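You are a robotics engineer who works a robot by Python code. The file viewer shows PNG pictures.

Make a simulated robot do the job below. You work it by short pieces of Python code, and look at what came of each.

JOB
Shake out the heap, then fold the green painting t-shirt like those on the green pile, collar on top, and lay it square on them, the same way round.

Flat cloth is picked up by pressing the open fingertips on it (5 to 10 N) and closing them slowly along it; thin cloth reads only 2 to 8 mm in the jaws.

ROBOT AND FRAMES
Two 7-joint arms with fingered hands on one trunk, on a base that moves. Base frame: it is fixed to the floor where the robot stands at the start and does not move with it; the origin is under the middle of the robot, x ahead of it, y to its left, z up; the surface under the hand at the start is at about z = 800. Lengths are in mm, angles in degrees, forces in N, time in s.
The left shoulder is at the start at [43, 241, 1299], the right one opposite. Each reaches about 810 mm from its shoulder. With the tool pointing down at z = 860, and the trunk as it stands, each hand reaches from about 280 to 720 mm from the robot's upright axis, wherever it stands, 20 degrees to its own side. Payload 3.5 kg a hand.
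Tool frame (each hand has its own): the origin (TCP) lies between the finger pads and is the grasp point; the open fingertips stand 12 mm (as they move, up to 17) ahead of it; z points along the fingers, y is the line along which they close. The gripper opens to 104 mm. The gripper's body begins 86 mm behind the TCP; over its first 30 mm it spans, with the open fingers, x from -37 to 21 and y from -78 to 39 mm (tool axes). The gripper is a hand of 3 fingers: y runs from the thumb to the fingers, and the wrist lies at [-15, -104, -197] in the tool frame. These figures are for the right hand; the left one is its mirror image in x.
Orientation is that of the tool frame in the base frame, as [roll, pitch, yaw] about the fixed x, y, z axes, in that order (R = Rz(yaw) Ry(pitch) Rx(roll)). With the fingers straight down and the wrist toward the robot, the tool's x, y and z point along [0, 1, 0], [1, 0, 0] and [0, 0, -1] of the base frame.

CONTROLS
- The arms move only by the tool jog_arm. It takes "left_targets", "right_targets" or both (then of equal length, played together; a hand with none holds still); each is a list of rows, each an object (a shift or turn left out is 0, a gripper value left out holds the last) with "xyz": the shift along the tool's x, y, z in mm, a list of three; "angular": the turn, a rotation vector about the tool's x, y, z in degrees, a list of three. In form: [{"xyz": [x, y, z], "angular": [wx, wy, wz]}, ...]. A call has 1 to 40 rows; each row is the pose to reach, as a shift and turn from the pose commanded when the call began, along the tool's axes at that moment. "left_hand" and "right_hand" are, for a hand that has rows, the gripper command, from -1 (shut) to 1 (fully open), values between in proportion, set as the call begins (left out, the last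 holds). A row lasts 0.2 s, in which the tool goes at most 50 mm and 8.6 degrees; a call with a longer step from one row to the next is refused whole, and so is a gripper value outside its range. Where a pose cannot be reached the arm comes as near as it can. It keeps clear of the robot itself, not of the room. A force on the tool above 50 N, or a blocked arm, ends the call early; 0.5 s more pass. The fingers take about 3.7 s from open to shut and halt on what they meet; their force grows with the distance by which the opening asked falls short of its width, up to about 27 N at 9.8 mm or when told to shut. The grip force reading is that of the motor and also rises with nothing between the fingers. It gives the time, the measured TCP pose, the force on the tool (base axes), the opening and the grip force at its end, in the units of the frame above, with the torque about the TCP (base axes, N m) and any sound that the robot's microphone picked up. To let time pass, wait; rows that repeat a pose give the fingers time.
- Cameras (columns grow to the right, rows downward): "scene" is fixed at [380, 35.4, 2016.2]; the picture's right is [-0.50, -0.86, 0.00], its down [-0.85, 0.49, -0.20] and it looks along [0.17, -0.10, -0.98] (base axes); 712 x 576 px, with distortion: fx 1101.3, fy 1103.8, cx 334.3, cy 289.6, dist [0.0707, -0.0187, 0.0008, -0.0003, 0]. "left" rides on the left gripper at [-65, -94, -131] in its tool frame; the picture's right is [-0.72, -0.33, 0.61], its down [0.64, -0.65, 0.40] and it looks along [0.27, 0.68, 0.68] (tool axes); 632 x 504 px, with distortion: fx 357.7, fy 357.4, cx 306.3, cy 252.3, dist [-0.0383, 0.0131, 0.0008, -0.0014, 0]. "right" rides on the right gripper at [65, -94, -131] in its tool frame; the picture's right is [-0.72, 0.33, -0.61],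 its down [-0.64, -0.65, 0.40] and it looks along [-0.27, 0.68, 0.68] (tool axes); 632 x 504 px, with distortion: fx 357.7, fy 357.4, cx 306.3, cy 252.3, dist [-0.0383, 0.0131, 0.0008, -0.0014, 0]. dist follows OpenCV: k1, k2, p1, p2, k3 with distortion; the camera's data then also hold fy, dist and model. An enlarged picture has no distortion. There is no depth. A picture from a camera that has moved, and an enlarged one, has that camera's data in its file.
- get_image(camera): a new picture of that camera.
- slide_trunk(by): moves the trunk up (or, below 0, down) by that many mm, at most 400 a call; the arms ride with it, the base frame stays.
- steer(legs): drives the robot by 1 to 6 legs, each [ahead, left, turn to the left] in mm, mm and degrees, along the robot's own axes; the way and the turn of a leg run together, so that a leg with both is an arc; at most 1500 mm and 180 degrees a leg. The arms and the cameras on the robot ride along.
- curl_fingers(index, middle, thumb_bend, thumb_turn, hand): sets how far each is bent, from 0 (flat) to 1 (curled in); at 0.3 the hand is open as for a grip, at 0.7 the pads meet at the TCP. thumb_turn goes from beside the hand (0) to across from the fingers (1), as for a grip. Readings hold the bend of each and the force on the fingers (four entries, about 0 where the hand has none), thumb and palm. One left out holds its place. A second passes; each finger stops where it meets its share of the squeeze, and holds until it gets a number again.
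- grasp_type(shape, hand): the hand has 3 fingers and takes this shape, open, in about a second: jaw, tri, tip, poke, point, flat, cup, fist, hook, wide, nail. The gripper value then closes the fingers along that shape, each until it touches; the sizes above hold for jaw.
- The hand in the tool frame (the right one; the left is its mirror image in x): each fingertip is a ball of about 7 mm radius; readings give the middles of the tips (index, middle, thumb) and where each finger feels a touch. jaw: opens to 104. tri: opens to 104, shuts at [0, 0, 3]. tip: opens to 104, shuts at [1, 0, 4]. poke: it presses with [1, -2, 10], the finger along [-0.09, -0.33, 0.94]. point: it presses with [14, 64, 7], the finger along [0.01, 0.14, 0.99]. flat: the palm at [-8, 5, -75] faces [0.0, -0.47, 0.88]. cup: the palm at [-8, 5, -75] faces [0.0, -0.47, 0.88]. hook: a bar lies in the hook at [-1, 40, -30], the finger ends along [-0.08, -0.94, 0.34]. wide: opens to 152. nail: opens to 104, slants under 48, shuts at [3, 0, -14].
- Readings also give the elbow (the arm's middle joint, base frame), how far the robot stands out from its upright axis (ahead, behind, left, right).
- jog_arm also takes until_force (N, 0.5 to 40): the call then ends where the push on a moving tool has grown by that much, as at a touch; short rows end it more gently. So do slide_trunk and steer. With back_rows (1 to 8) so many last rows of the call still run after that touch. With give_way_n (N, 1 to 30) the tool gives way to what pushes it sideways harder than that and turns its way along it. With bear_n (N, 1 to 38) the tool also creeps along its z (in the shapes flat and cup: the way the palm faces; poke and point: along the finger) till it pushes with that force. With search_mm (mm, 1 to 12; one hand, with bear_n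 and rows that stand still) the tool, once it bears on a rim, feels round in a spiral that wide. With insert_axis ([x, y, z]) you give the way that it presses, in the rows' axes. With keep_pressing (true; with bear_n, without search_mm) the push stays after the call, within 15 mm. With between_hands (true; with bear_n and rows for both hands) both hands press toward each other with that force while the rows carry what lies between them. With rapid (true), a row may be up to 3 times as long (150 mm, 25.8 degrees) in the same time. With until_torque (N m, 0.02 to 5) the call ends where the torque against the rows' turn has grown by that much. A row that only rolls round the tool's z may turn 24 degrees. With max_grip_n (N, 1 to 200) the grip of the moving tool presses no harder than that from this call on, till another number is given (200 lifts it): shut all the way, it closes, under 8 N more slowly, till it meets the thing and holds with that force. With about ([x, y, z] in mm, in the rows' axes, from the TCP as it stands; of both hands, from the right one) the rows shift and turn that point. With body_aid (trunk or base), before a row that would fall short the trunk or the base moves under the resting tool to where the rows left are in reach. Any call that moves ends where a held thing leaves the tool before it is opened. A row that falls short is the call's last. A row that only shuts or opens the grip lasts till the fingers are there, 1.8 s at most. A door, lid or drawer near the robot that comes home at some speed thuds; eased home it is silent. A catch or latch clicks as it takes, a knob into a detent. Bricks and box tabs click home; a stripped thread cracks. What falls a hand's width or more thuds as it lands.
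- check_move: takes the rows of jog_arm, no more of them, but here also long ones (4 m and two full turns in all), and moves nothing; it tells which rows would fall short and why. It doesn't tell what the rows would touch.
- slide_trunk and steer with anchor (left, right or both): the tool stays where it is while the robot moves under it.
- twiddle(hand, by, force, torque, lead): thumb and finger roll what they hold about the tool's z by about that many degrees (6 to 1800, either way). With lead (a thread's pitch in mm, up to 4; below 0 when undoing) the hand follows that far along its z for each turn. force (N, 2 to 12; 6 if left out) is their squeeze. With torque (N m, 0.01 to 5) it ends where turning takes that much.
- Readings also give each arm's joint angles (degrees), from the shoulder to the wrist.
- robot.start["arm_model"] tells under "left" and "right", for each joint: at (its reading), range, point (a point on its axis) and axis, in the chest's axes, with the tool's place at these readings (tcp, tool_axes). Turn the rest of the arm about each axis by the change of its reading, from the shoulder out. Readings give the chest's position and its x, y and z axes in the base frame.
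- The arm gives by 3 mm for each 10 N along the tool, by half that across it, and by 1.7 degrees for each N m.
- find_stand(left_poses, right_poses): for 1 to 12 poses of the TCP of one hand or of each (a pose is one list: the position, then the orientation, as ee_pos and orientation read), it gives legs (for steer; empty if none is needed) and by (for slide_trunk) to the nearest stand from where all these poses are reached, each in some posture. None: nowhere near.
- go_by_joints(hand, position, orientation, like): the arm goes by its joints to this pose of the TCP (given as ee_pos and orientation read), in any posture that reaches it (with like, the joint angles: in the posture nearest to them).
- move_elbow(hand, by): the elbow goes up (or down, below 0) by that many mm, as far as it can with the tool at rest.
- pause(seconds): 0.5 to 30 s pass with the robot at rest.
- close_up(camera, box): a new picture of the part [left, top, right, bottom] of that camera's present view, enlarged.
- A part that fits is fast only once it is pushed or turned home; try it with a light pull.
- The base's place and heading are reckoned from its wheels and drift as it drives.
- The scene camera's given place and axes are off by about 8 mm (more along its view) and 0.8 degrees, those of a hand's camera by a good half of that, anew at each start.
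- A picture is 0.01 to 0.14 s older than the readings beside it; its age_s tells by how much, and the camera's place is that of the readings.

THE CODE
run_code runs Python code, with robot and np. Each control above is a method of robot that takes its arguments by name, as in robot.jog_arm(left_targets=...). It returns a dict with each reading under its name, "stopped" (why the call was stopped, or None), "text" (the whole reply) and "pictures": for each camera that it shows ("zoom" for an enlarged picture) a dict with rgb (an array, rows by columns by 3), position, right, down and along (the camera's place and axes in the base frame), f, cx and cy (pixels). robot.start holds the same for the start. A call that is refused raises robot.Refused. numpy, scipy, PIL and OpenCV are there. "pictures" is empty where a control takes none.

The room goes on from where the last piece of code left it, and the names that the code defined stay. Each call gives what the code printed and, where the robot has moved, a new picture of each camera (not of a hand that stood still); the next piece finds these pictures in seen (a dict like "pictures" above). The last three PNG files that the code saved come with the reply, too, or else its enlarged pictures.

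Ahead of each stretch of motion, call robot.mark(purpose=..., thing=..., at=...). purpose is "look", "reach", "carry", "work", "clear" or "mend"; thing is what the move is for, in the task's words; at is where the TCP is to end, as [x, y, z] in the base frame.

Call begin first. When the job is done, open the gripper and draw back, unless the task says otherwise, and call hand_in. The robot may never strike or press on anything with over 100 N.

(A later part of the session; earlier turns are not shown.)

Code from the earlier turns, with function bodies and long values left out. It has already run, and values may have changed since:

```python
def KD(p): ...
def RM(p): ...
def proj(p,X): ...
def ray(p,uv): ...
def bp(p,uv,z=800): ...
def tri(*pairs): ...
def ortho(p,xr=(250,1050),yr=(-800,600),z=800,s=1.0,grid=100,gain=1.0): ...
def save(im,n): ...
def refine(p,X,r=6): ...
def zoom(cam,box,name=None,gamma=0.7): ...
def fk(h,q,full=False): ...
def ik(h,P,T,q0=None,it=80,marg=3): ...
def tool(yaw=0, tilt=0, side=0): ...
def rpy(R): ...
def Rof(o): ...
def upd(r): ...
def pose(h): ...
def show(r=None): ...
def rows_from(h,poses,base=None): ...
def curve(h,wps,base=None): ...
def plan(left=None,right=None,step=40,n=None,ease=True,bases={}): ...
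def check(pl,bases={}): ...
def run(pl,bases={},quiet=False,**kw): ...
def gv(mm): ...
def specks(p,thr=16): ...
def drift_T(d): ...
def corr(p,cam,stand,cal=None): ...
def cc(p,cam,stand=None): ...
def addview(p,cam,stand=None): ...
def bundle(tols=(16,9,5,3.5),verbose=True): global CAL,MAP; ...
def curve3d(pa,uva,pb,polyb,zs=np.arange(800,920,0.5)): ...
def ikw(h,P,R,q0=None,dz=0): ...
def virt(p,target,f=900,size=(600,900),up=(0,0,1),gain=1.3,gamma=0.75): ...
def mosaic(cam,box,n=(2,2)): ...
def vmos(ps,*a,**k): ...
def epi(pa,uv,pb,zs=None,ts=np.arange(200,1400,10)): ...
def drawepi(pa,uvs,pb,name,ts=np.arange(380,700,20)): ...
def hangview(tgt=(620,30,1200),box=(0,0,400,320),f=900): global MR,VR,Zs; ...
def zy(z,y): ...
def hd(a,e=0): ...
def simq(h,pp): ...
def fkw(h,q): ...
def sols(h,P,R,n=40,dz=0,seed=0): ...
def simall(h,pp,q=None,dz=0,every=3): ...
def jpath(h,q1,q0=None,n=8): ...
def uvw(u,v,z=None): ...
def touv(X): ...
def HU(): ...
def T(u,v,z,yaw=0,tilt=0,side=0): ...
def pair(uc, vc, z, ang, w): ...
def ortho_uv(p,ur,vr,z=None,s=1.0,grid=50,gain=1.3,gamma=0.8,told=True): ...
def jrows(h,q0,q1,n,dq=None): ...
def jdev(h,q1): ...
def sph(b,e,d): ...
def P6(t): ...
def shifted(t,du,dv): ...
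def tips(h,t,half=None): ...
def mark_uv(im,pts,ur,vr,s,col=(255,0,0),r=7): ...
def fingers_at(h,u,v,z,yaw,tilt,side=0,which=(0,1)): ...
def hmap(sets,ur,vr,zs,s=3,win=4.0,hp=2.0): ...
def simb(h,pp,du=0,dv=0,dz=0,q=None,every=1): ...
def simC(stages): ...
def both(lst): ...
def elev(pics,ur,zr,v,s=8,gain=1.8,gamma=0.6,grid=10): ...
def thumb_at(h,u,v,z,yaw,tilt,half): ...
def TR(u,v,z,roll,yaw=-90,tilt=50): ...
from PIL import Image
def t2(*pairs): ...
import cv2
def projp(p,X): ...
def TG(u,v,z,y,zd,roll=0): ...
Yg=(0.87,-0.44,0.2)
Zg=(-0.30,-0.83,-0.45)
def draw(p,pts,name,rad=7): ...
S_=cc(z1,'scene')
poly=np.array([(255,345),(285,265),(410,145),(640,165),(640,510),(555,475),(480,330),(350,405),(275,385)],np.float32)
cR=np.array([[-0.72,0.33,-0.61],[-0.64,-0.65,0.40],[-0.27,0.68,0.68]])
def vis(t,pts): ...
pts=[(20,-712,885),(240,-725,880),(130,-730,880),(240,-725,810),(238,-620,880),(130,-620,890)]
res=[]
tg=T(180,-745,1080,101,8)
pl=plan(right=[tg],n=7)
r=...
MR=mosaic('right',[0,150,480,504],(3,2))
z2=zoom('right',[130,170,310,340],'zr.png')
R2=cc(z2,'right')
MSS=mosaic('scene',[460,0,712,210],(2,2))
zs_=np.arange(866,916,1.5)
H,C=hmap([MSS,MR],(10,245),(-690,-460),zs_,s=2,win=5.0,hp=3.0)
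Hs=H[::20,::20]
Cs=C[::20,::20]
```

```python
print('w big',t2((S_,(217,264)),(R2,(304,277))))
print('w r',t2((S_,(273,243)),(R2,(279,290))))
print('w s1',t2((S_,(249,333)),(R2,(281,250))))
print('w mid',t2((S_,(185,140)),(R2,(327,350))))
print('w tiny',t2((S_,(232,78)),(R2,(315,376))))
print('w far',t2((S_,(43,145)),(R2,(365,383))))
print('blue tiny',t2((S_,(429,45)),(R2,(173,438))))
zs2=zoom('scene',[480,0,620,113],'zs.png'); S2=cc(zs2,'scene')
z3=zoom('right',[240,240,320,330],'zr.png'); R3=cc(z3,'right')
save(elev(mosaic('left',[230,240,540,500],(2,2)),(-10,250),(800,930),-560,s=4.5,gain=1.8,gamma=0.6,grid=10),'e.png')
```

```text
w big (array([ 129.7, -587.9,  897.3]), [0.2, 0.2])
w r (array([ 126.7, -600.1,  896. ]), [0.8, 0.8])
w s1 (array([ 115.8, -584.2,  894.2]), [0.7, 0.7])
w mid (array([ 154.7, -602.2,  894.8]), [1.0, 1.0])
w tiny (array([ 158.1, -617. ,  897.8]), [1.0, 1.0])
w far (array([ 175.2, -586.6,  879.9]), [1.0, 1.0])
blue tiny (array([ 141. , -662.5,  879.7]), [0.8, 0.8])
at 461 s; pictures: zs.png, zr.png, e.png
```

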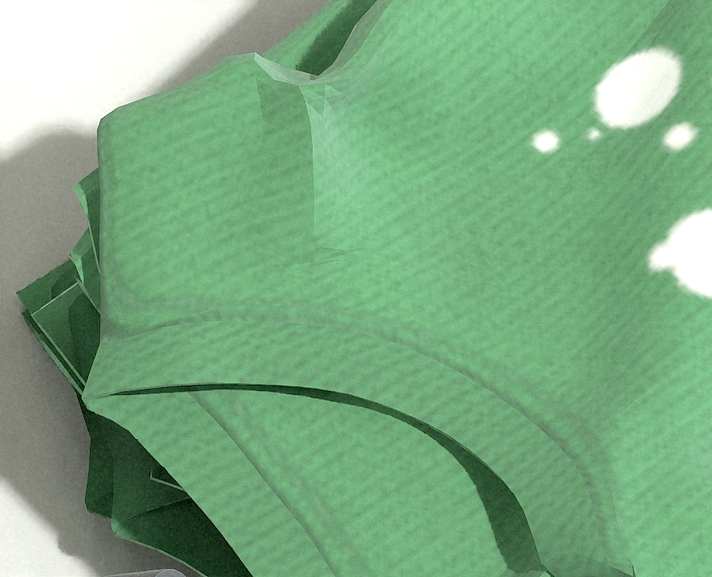

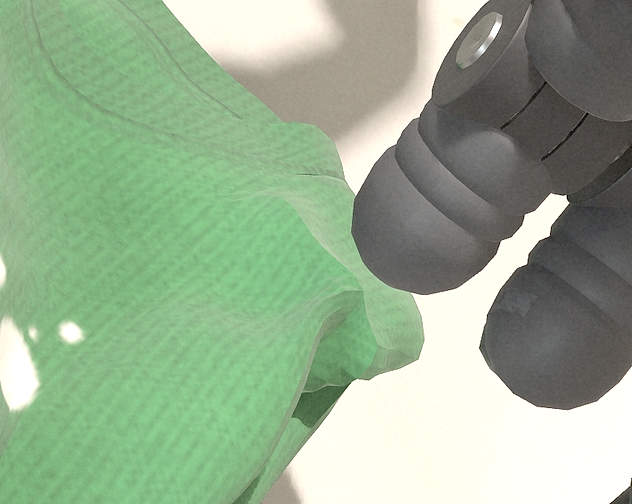

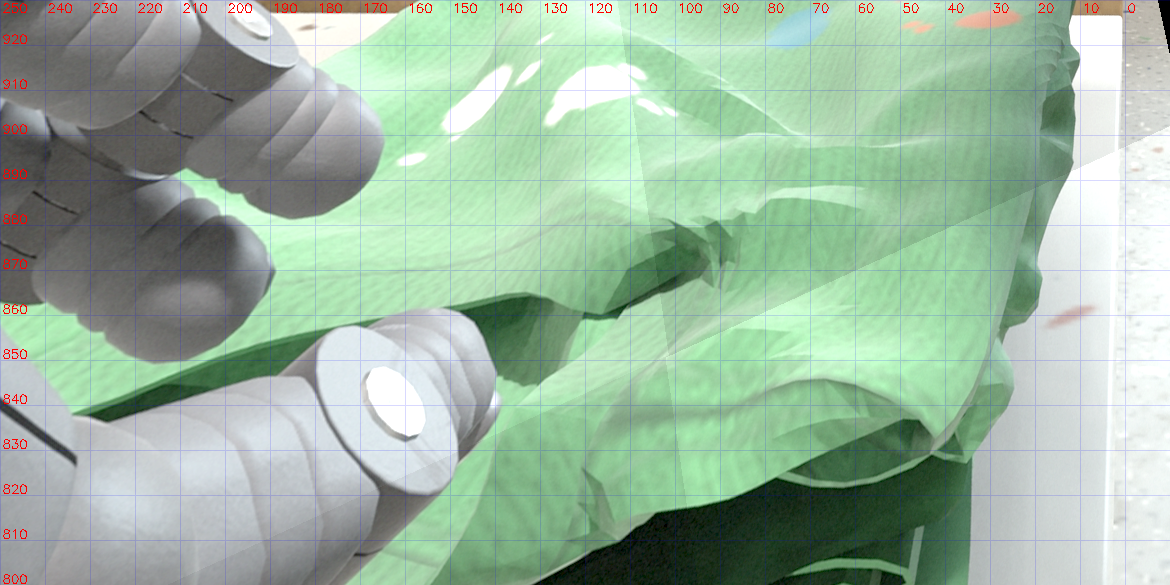

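```python
W=[T(50,-705,985,104,10),T(-6,-682,915,105,6),T(-6,-680,876,105,5)]
pl=plan(right=W,step=45); r=check(pl); print(len(pl['right']),r['text'][:400])
print([touv(x).round(1) for x in tips('right',W[-1])])
e=T(20,-680,876,105,5); print([touv(x).round(1) for x in tips('right',e)])
pl2=plan(right=W+[e],step=45); print(check(pl2)['text'][:100])
```

```text
every row is in reach
right fingertips at the last pose, as now bent (base frame): [[537.0, -572.0, 873.0], [553.0, -564.0, 872.0], [561.0, -606.0, 870.0]]
8 every row is in reach
right fingertips at the last pose, as now bent (base frame): [[537.0, -572.0, 873.0], [553.0, -564.0, 872.0], [561.0, -606.0, 870.0]]
[array([ -17.5, -662.3,  873.3]), array([  -0.9, -657.3,  873.5]), array([-7.000e-01, -6.998e+02,  8.704e+02])]
[array([   8.5, -662.3,  873.3]), array([  25.1, -657.3,  873.5]), array([  25.3, -699.8,  870.4])]
every row is in reach
right fingertips at the last pose, as now bent (base frame): [[563.0, -567.0, 873.0], [578.0, -559.0, 873.0], [587.0, -600.0, 870.0]]
every row is in reach
right fingertips at the last pose, as now bent (base frame): [[563.0, -567.0,
at 461 s; pictures: scene
```

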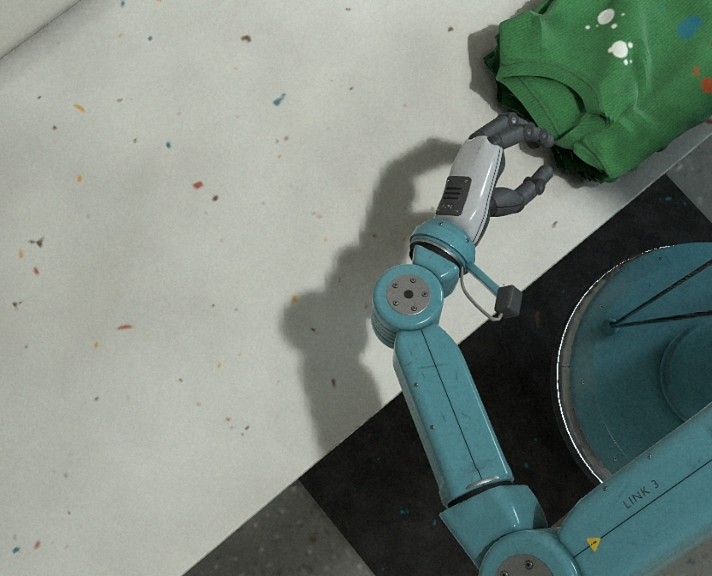

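```python
robot.mark(purpose='work',thing='green t-shirt (square it on the pile)',at=[float(x) for x in uvw(20,-675,877)])
W=[T(50,-705,985,104,10),T(-6,-678,915,105,6),T(-5,-675,877,105,5)]
pl=plan(right=W,step=40); r=check(pl)
if 'every row' in r['text']:
    r=run(pl)
zA=zoom('left',[440,270,560,390],'zl0.png',gamma=0.55)
pl=plan(right=[T(20,-675,877,105,5)],n=8)
r=run(pl,until_force=4)
print([touv(x).round(1) for x in tips('right',pose('right'))])
zB=zoom('left',[440,270,560,390],'zl1.png',gamma=0.55)
MSS=mosaic('scene',[460,0,712,210],(2,2)); save(ortho_uv(MSS,(-20,290),(-730,-440),z=885,s=3.0,grid=20,gain=1.6),'o.png')
```

```text
every row is in reach
right fingertips at the last pose, as now bent (base frame): [[537.0, -567.0, 873.0], [553.0, -559.0, 873.0], [561.0, -601.0, 871.0]]
right at [ 551.6 -582.2  875.5] err [ 0.6 -1.5 -1.5] rot err 0.4 F [0.6, -0.9, 0.1] open 27.3 grip 0.1 q [62.7, 42.2, -86.7, 127.9, 75.7, -51.3, -26.6]
t 463.5 stopped None []
right at [ 575.7 -575.6  877.4] err [0.2 0.1 0.4] rot err 0.2 F [0.3, -0.8, -0.2] open 27.3 grip 0.1 q [64.0, 41.1, -85.2, 123.4, 80.4, -51.5, -31.4]
t 465.5 stopped None []
[array([   8.7, -657.2,  874.7]), array([  25.3, -652.3,  874.9]), array([  25.6, -694.7,  871.8])]
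at 466 s; pictures: scene, right, zl0.png, zl1.png, o.png
```

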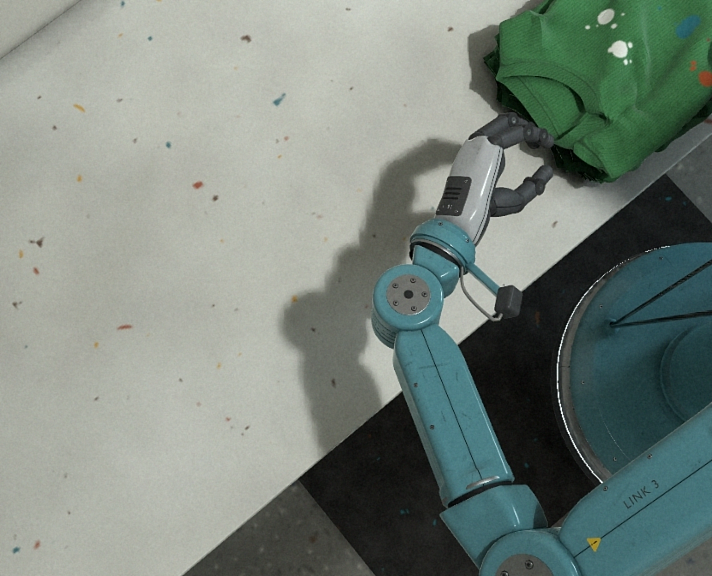

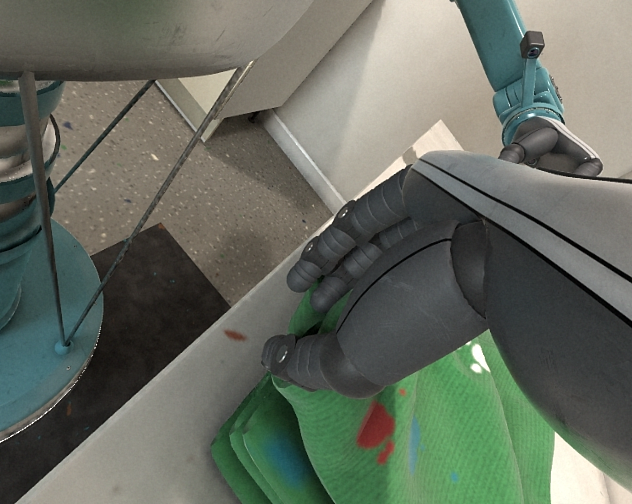

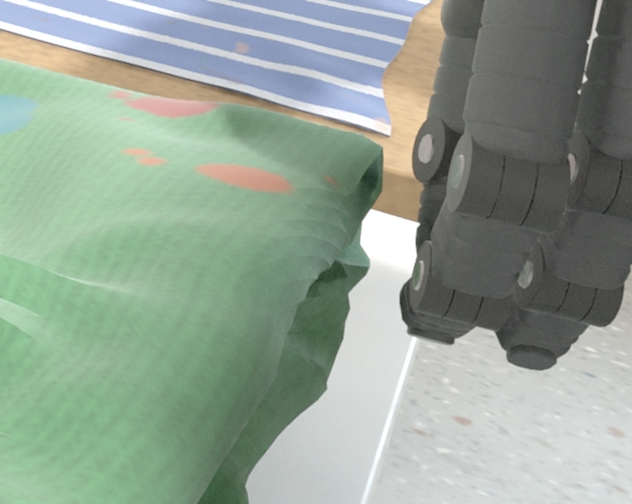

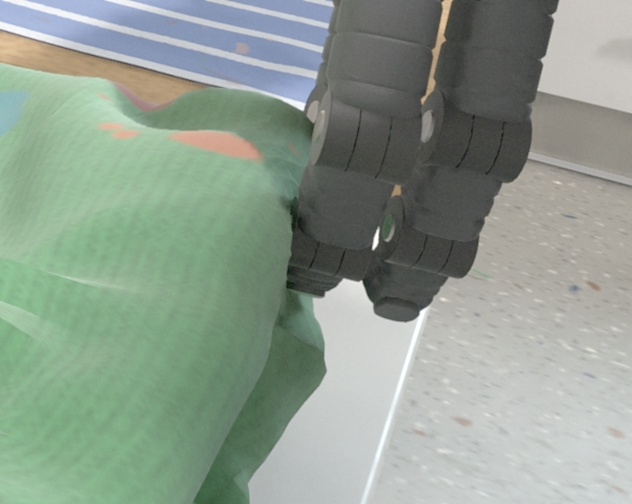

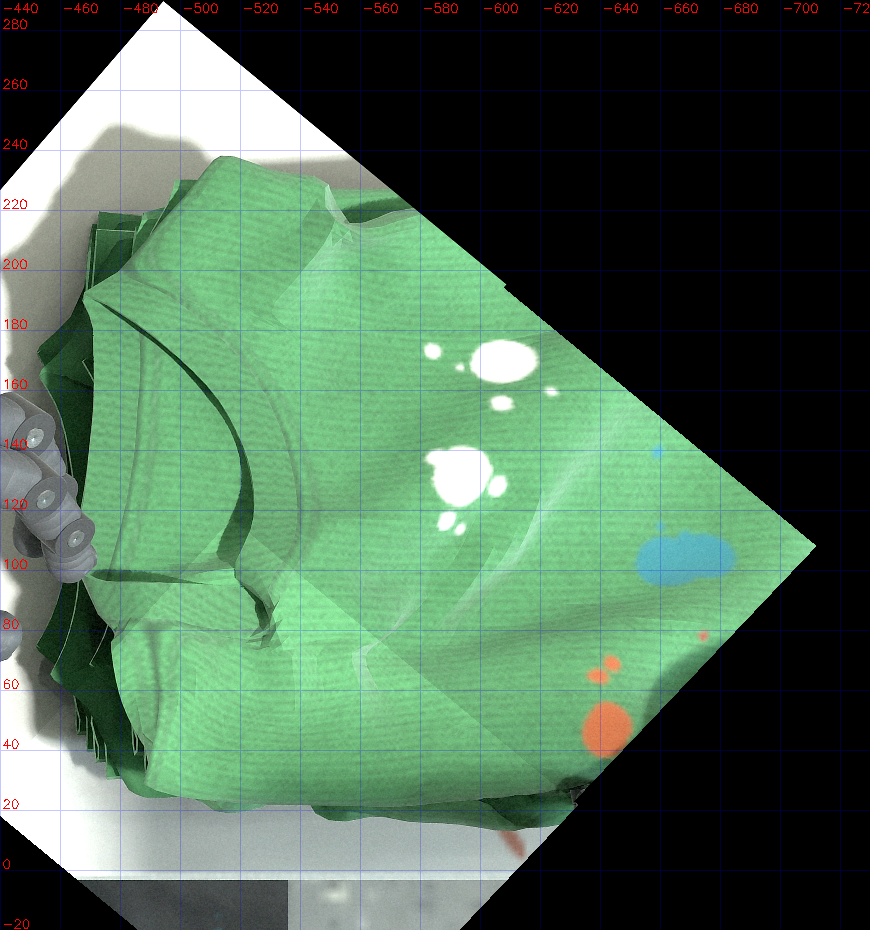

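```python
tg=T(175,-745,1080,101,8)
robot.mark(purpose='clear',thing='green t-shirt',at=[float(x) for x in tg[0]])
W=[T(4,-676,880,105,5),T(-3,-680,915,105,6),T(50,-705,985,104,9),tg]
pl=plan(right=W,step=35); r=check(pl); print(len(pl['right']))
if 'every row' in r['text']:
    r=run(pl)
zB=zoom('left',[330,250,530,500],'zl.png',gamma=0.5)
MR=mosaic('right',[0,150,480,504],(3,2))
save(ortho_uv(MR,(-20,290),(-760,-440),z=885,s=3.0,grid=20,gain=1.3),'or.png')
MSS=mosaic('scene',[460,0,712,210],(2,2)); save(ortho_uv(MSS,(-20,290),(-730,-440),z=878,s=3.0,grid=20,gain=1.6),'o.png')
```

```text
every row is in reach
right fingertips at the last pose, as now bent (base frame): [[728.0, -597.0, 1079.0], [743.0, -590.0, 1079.0], [749.0, -632.0, 1074.0]]
10
right at [ 740.4 -613.4 1080.5] err [-1.  -0.2  0.5] rot err 0.3 F [0.3, -0.4, -0.6] open 27.3 grip 0.0 q [86.8, 42.3, -67.0, 97.8, 117.6, -75.8, -47.7]
t 468.0 stopped None []
at 468 s; pictures: scene, right, zl.png, or.png, o.png
```

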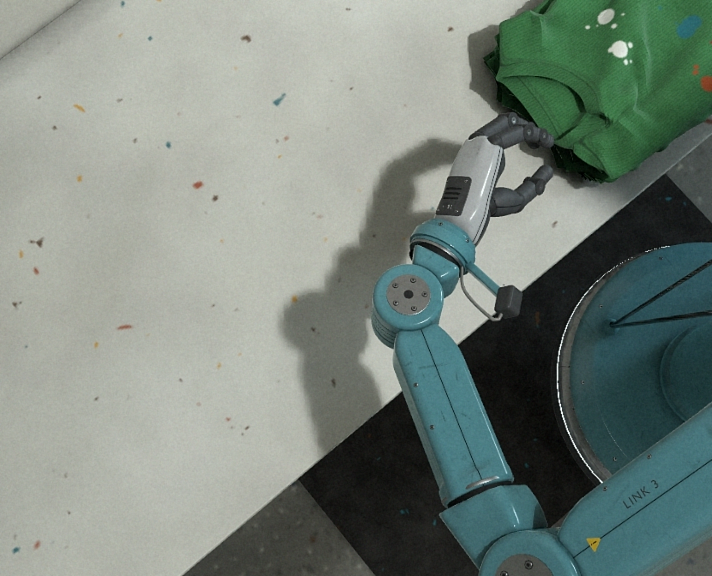

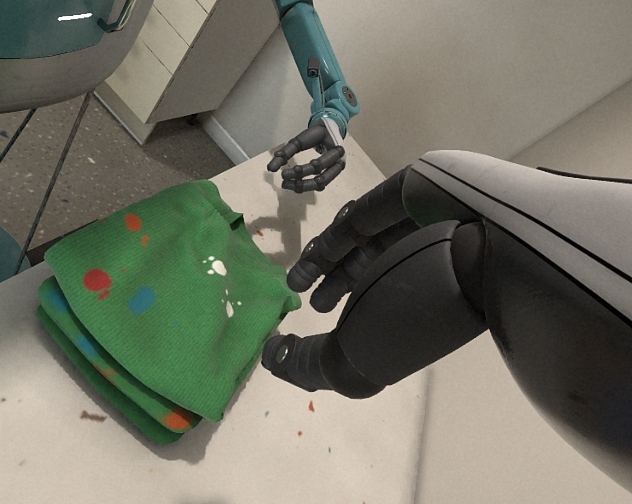

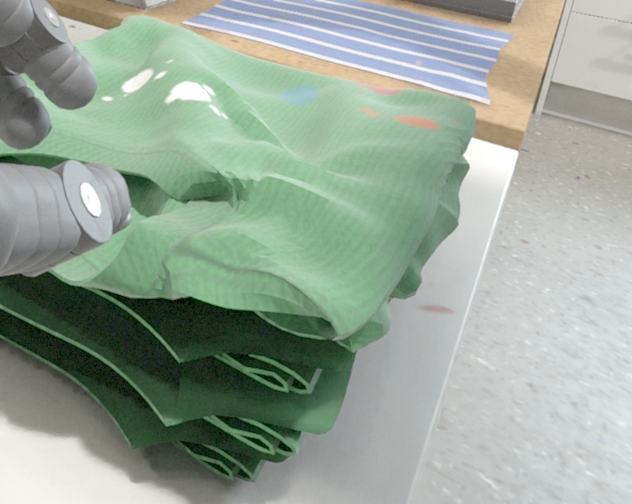

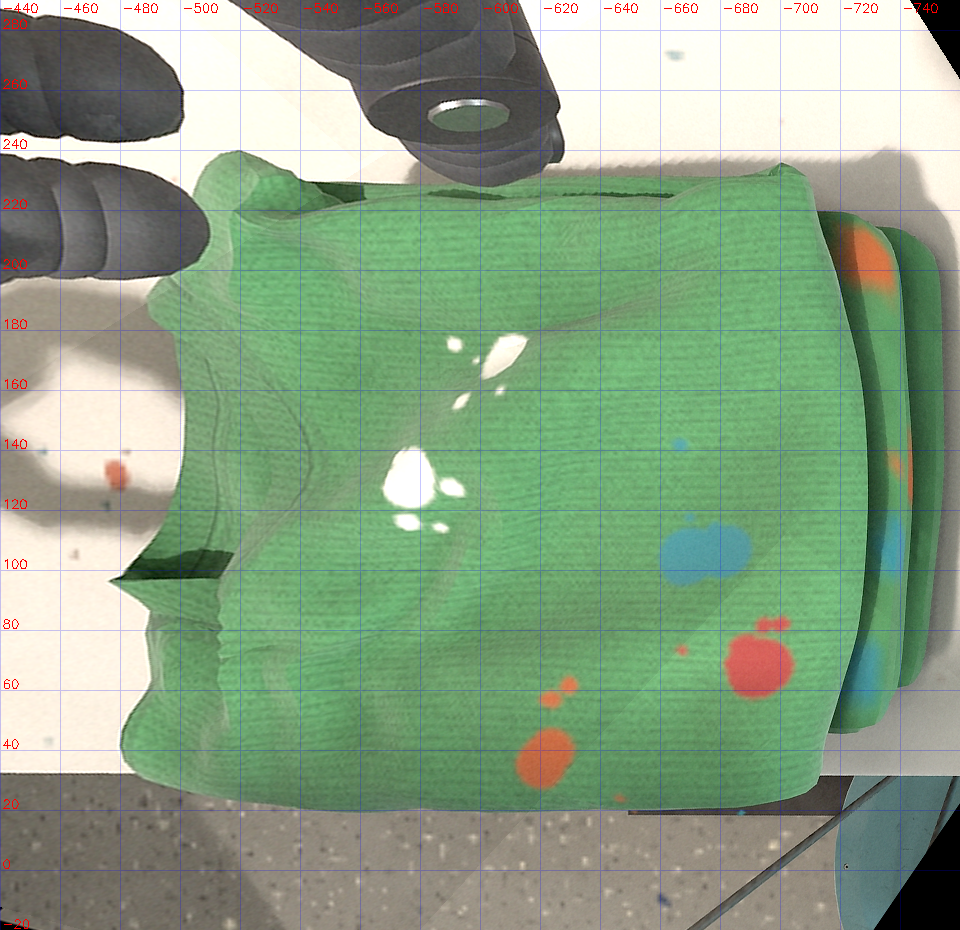

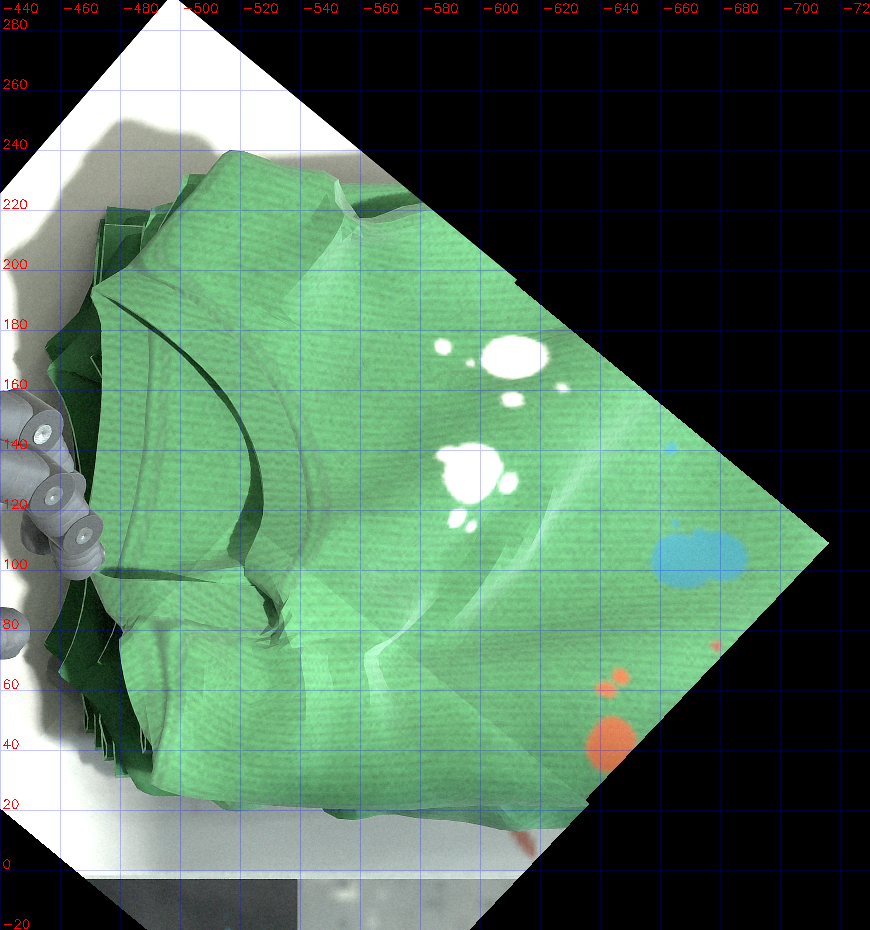

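```python
tl=TG(70,-340,1020,Yg,Zg,roll=-5); tr=T(140,-785,1095,101,8)
robot.mark(purpose='clear',thing='green t-shirt',at=[float(x) for x in tl[0]])
pl=plan(left=[tl],right=[tr],n=9); r=check(pl); print(r['text'][:60])
if 'every row' in r['text']:
    r=run(pl,left_hand=1,right_hand=1)
a=zoom('scene',[460,0,712,204])
r=robot.pause(seconds=3)
b=zoom('scene',[460,0,712,204],'zs.png')
ga=cv2.cvtColor(a['rgb'],cv2.COLOR_RGB2GRAY);gb=cv2.cvtColor(b['rgb'],cv2.COLOR_RGB2GRAY)
d=np.abs(cv2.GaussianBlur(ga.astype(np.float32),(0,0),2)-cv2.GaussianBlur(gb.astype(np.float32),(0,0),2)); print('max diff',d.max())
zl=zoom('left',[200,230,560,504],'zl.png',gamma=0.6)
zr=zoom('right',[0,150,380,470],'zr.png')
print(r['text'][:900])
```

```text
every row is in reach
left fingertips at the last pose, as now bent (base frame): [[569.0, -248.0, 1027.0], [575.0, -240.0, 1013.0], [542.0, -236.0, 1014.0]]
right fingertips at the last pose, as now bent (base frame): [[702.0, -643.0, 1094.0], [718.0, -636.0, 1094.0], [724.0, -678.0, 1089.0]]
every row is in reach
left fingertips at the last pose, as n
left at [ 557.4 -237.7 1019.7] err [ 0.1 -0.2 -0.3] rot err 0.5 F [1.3, -0.2, 0.5] open 102.9 grip 0.1 q [-21.9, 65.5, 21.5, 105.8, 144.2, -66.6, -28.9]
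right at [ 715.9 -659.1 1094.8] err [ 0.8  0.3 -0.2] rot err 0.2 F [0.3, -0.6, -0.1] open 99.4 grip 0.0 q [86.3, 51.3, -64.2, 106.0, 121.1, -77.6, -46.7]
t 470.3 stopped None []
max diff 20.518051
time_s: 473.3
left_ee_pos: [557.6, -237.8, 1019.6]
left_orientation: [150.7, 56.5, 48.8]
left_ft_force: [1.4, -0.2, 0.5]
left_mean force: [1.46, -0.14, 0.24]
left_torque: [0.06, 0.08, -0.2]
left_opening: 102.9
left_finger_force: 0.0
left_shape: jaw
left_bend: [0.31, 0.3, 0.3, 0.97]
left_finger forces: [0.0, 0.1, 0.0, 0.0, 0.0, 0.0]
left_fingertips: [[-6.0, 56.9, 2.9], [10.9, 59.1, 3.7], [0.4, -59.3, 1.8]]
left_joint angles: [-21.9, 65.5, 21.4, 105.8, 144.2, -66.5, -29.0]
left_elbow: [215.0, -84.0, 1099.0]
right_ee_pos: [715.9, -659.1, 1094.8]
right_orientation: [172.2, 0.0, -157.4]
right_ft_force: [0.4, -0.2, 0.1]
right_mean force: [0.37, -0.43, 0.02]
right_torque: [0.0, 0.05, 0.02]
right_opening: 99.4
right_finger_force: 0.0
right_shape: jaw
right_bend: [0.31, 0.3, 0.32, 0.97]
right_finger forces: [0.0, 0.0, 0.0, 0.1, 0.1, 0.0]
right_fingertips: [[5.5, 57.6, 3.1], [-11.0, 57.5, 4.2], [0
at 473 s; pictures: scene, right, left, zs.png, zl.png, zr.png
```

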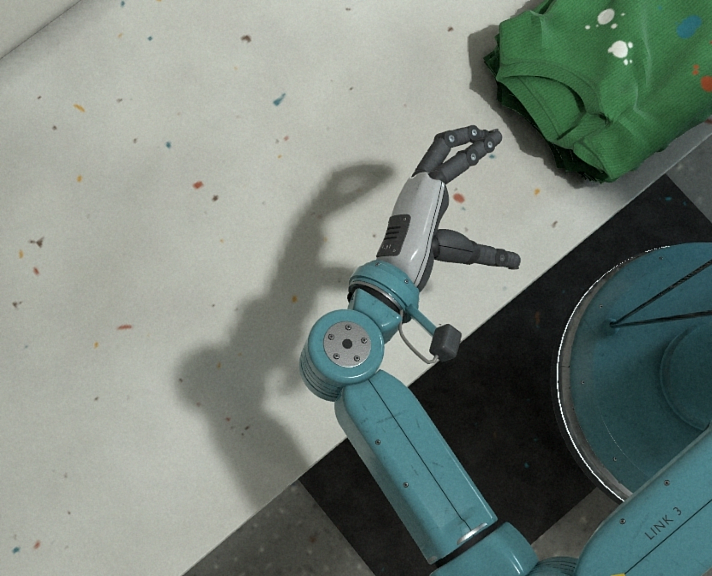

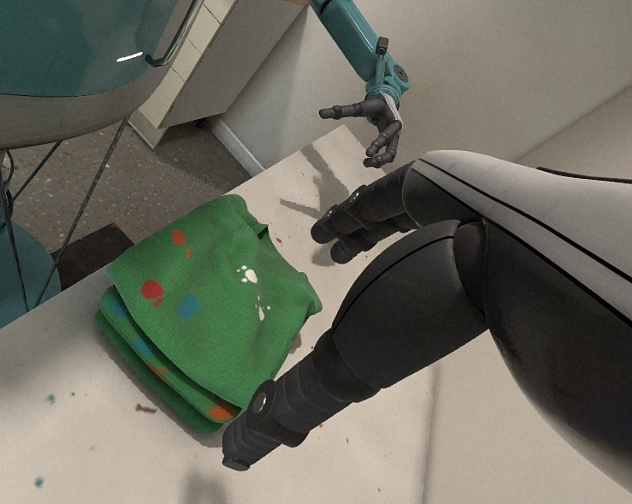

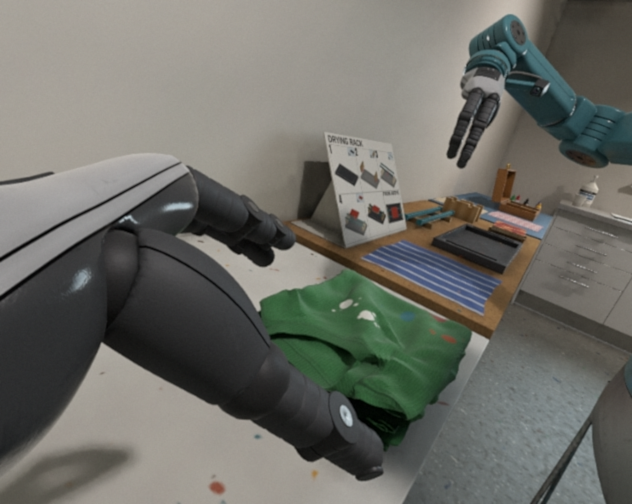

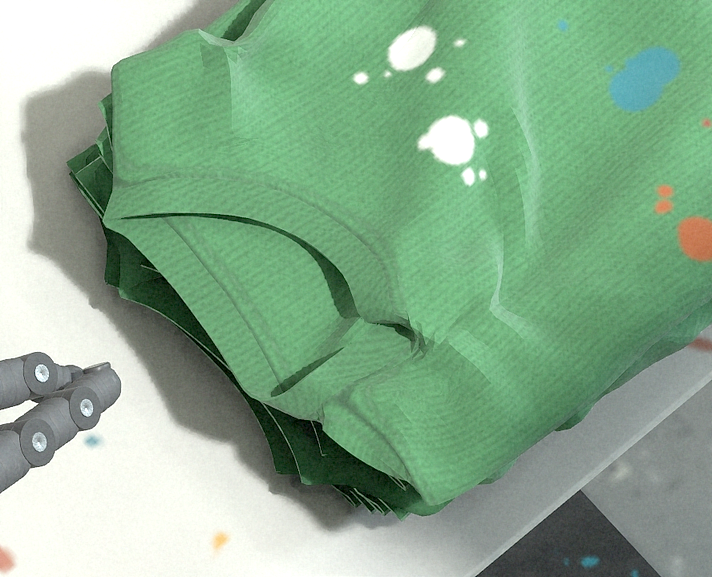

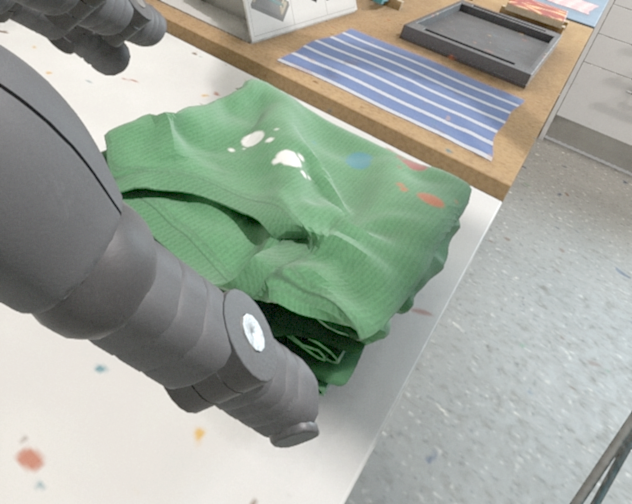

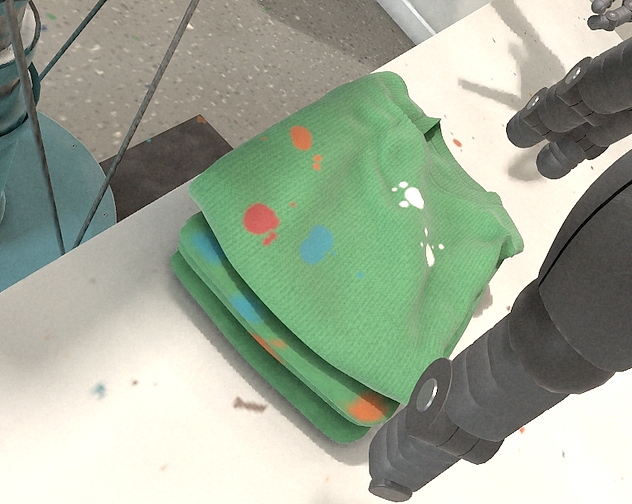

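```python
print('largest diff at',np.unravel_index(d.argmax(),d.shape))
g=(b['rgb'][...,1].astype(int)>b['rgb'][...,0].astype(int)*1.25)
print('on the cloth: max',d[g].max().round(1),'mean',d[g].mean().round(2))
```

```text
largest diff at (np.int64(401), np.int64(32))
on the cloth: max 15.3 mean 0.69
at 473 s; pictures: none, as the robot has not moved
```

```python
Image.fromarray(np.clip(d*12,0,255).astype(np.uint8)).save('d.png')
dd=d*g; print(np.unravel_index(dd.argmax(),dd.shape), (dd>6).sum(), g.sum())
```

```text
(np.int64(381), np.int64(39)) 10 246912
at 473 s; pictures: d.png
```

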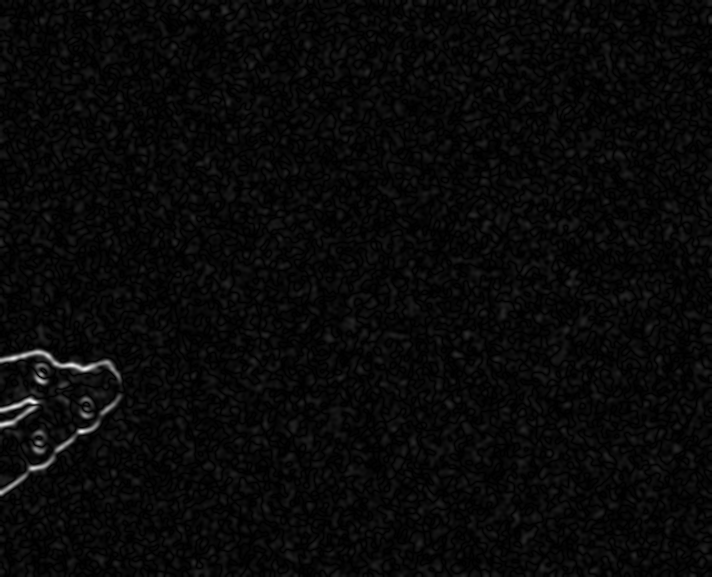

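Request:
hand_in()

```text
Handed in.
```

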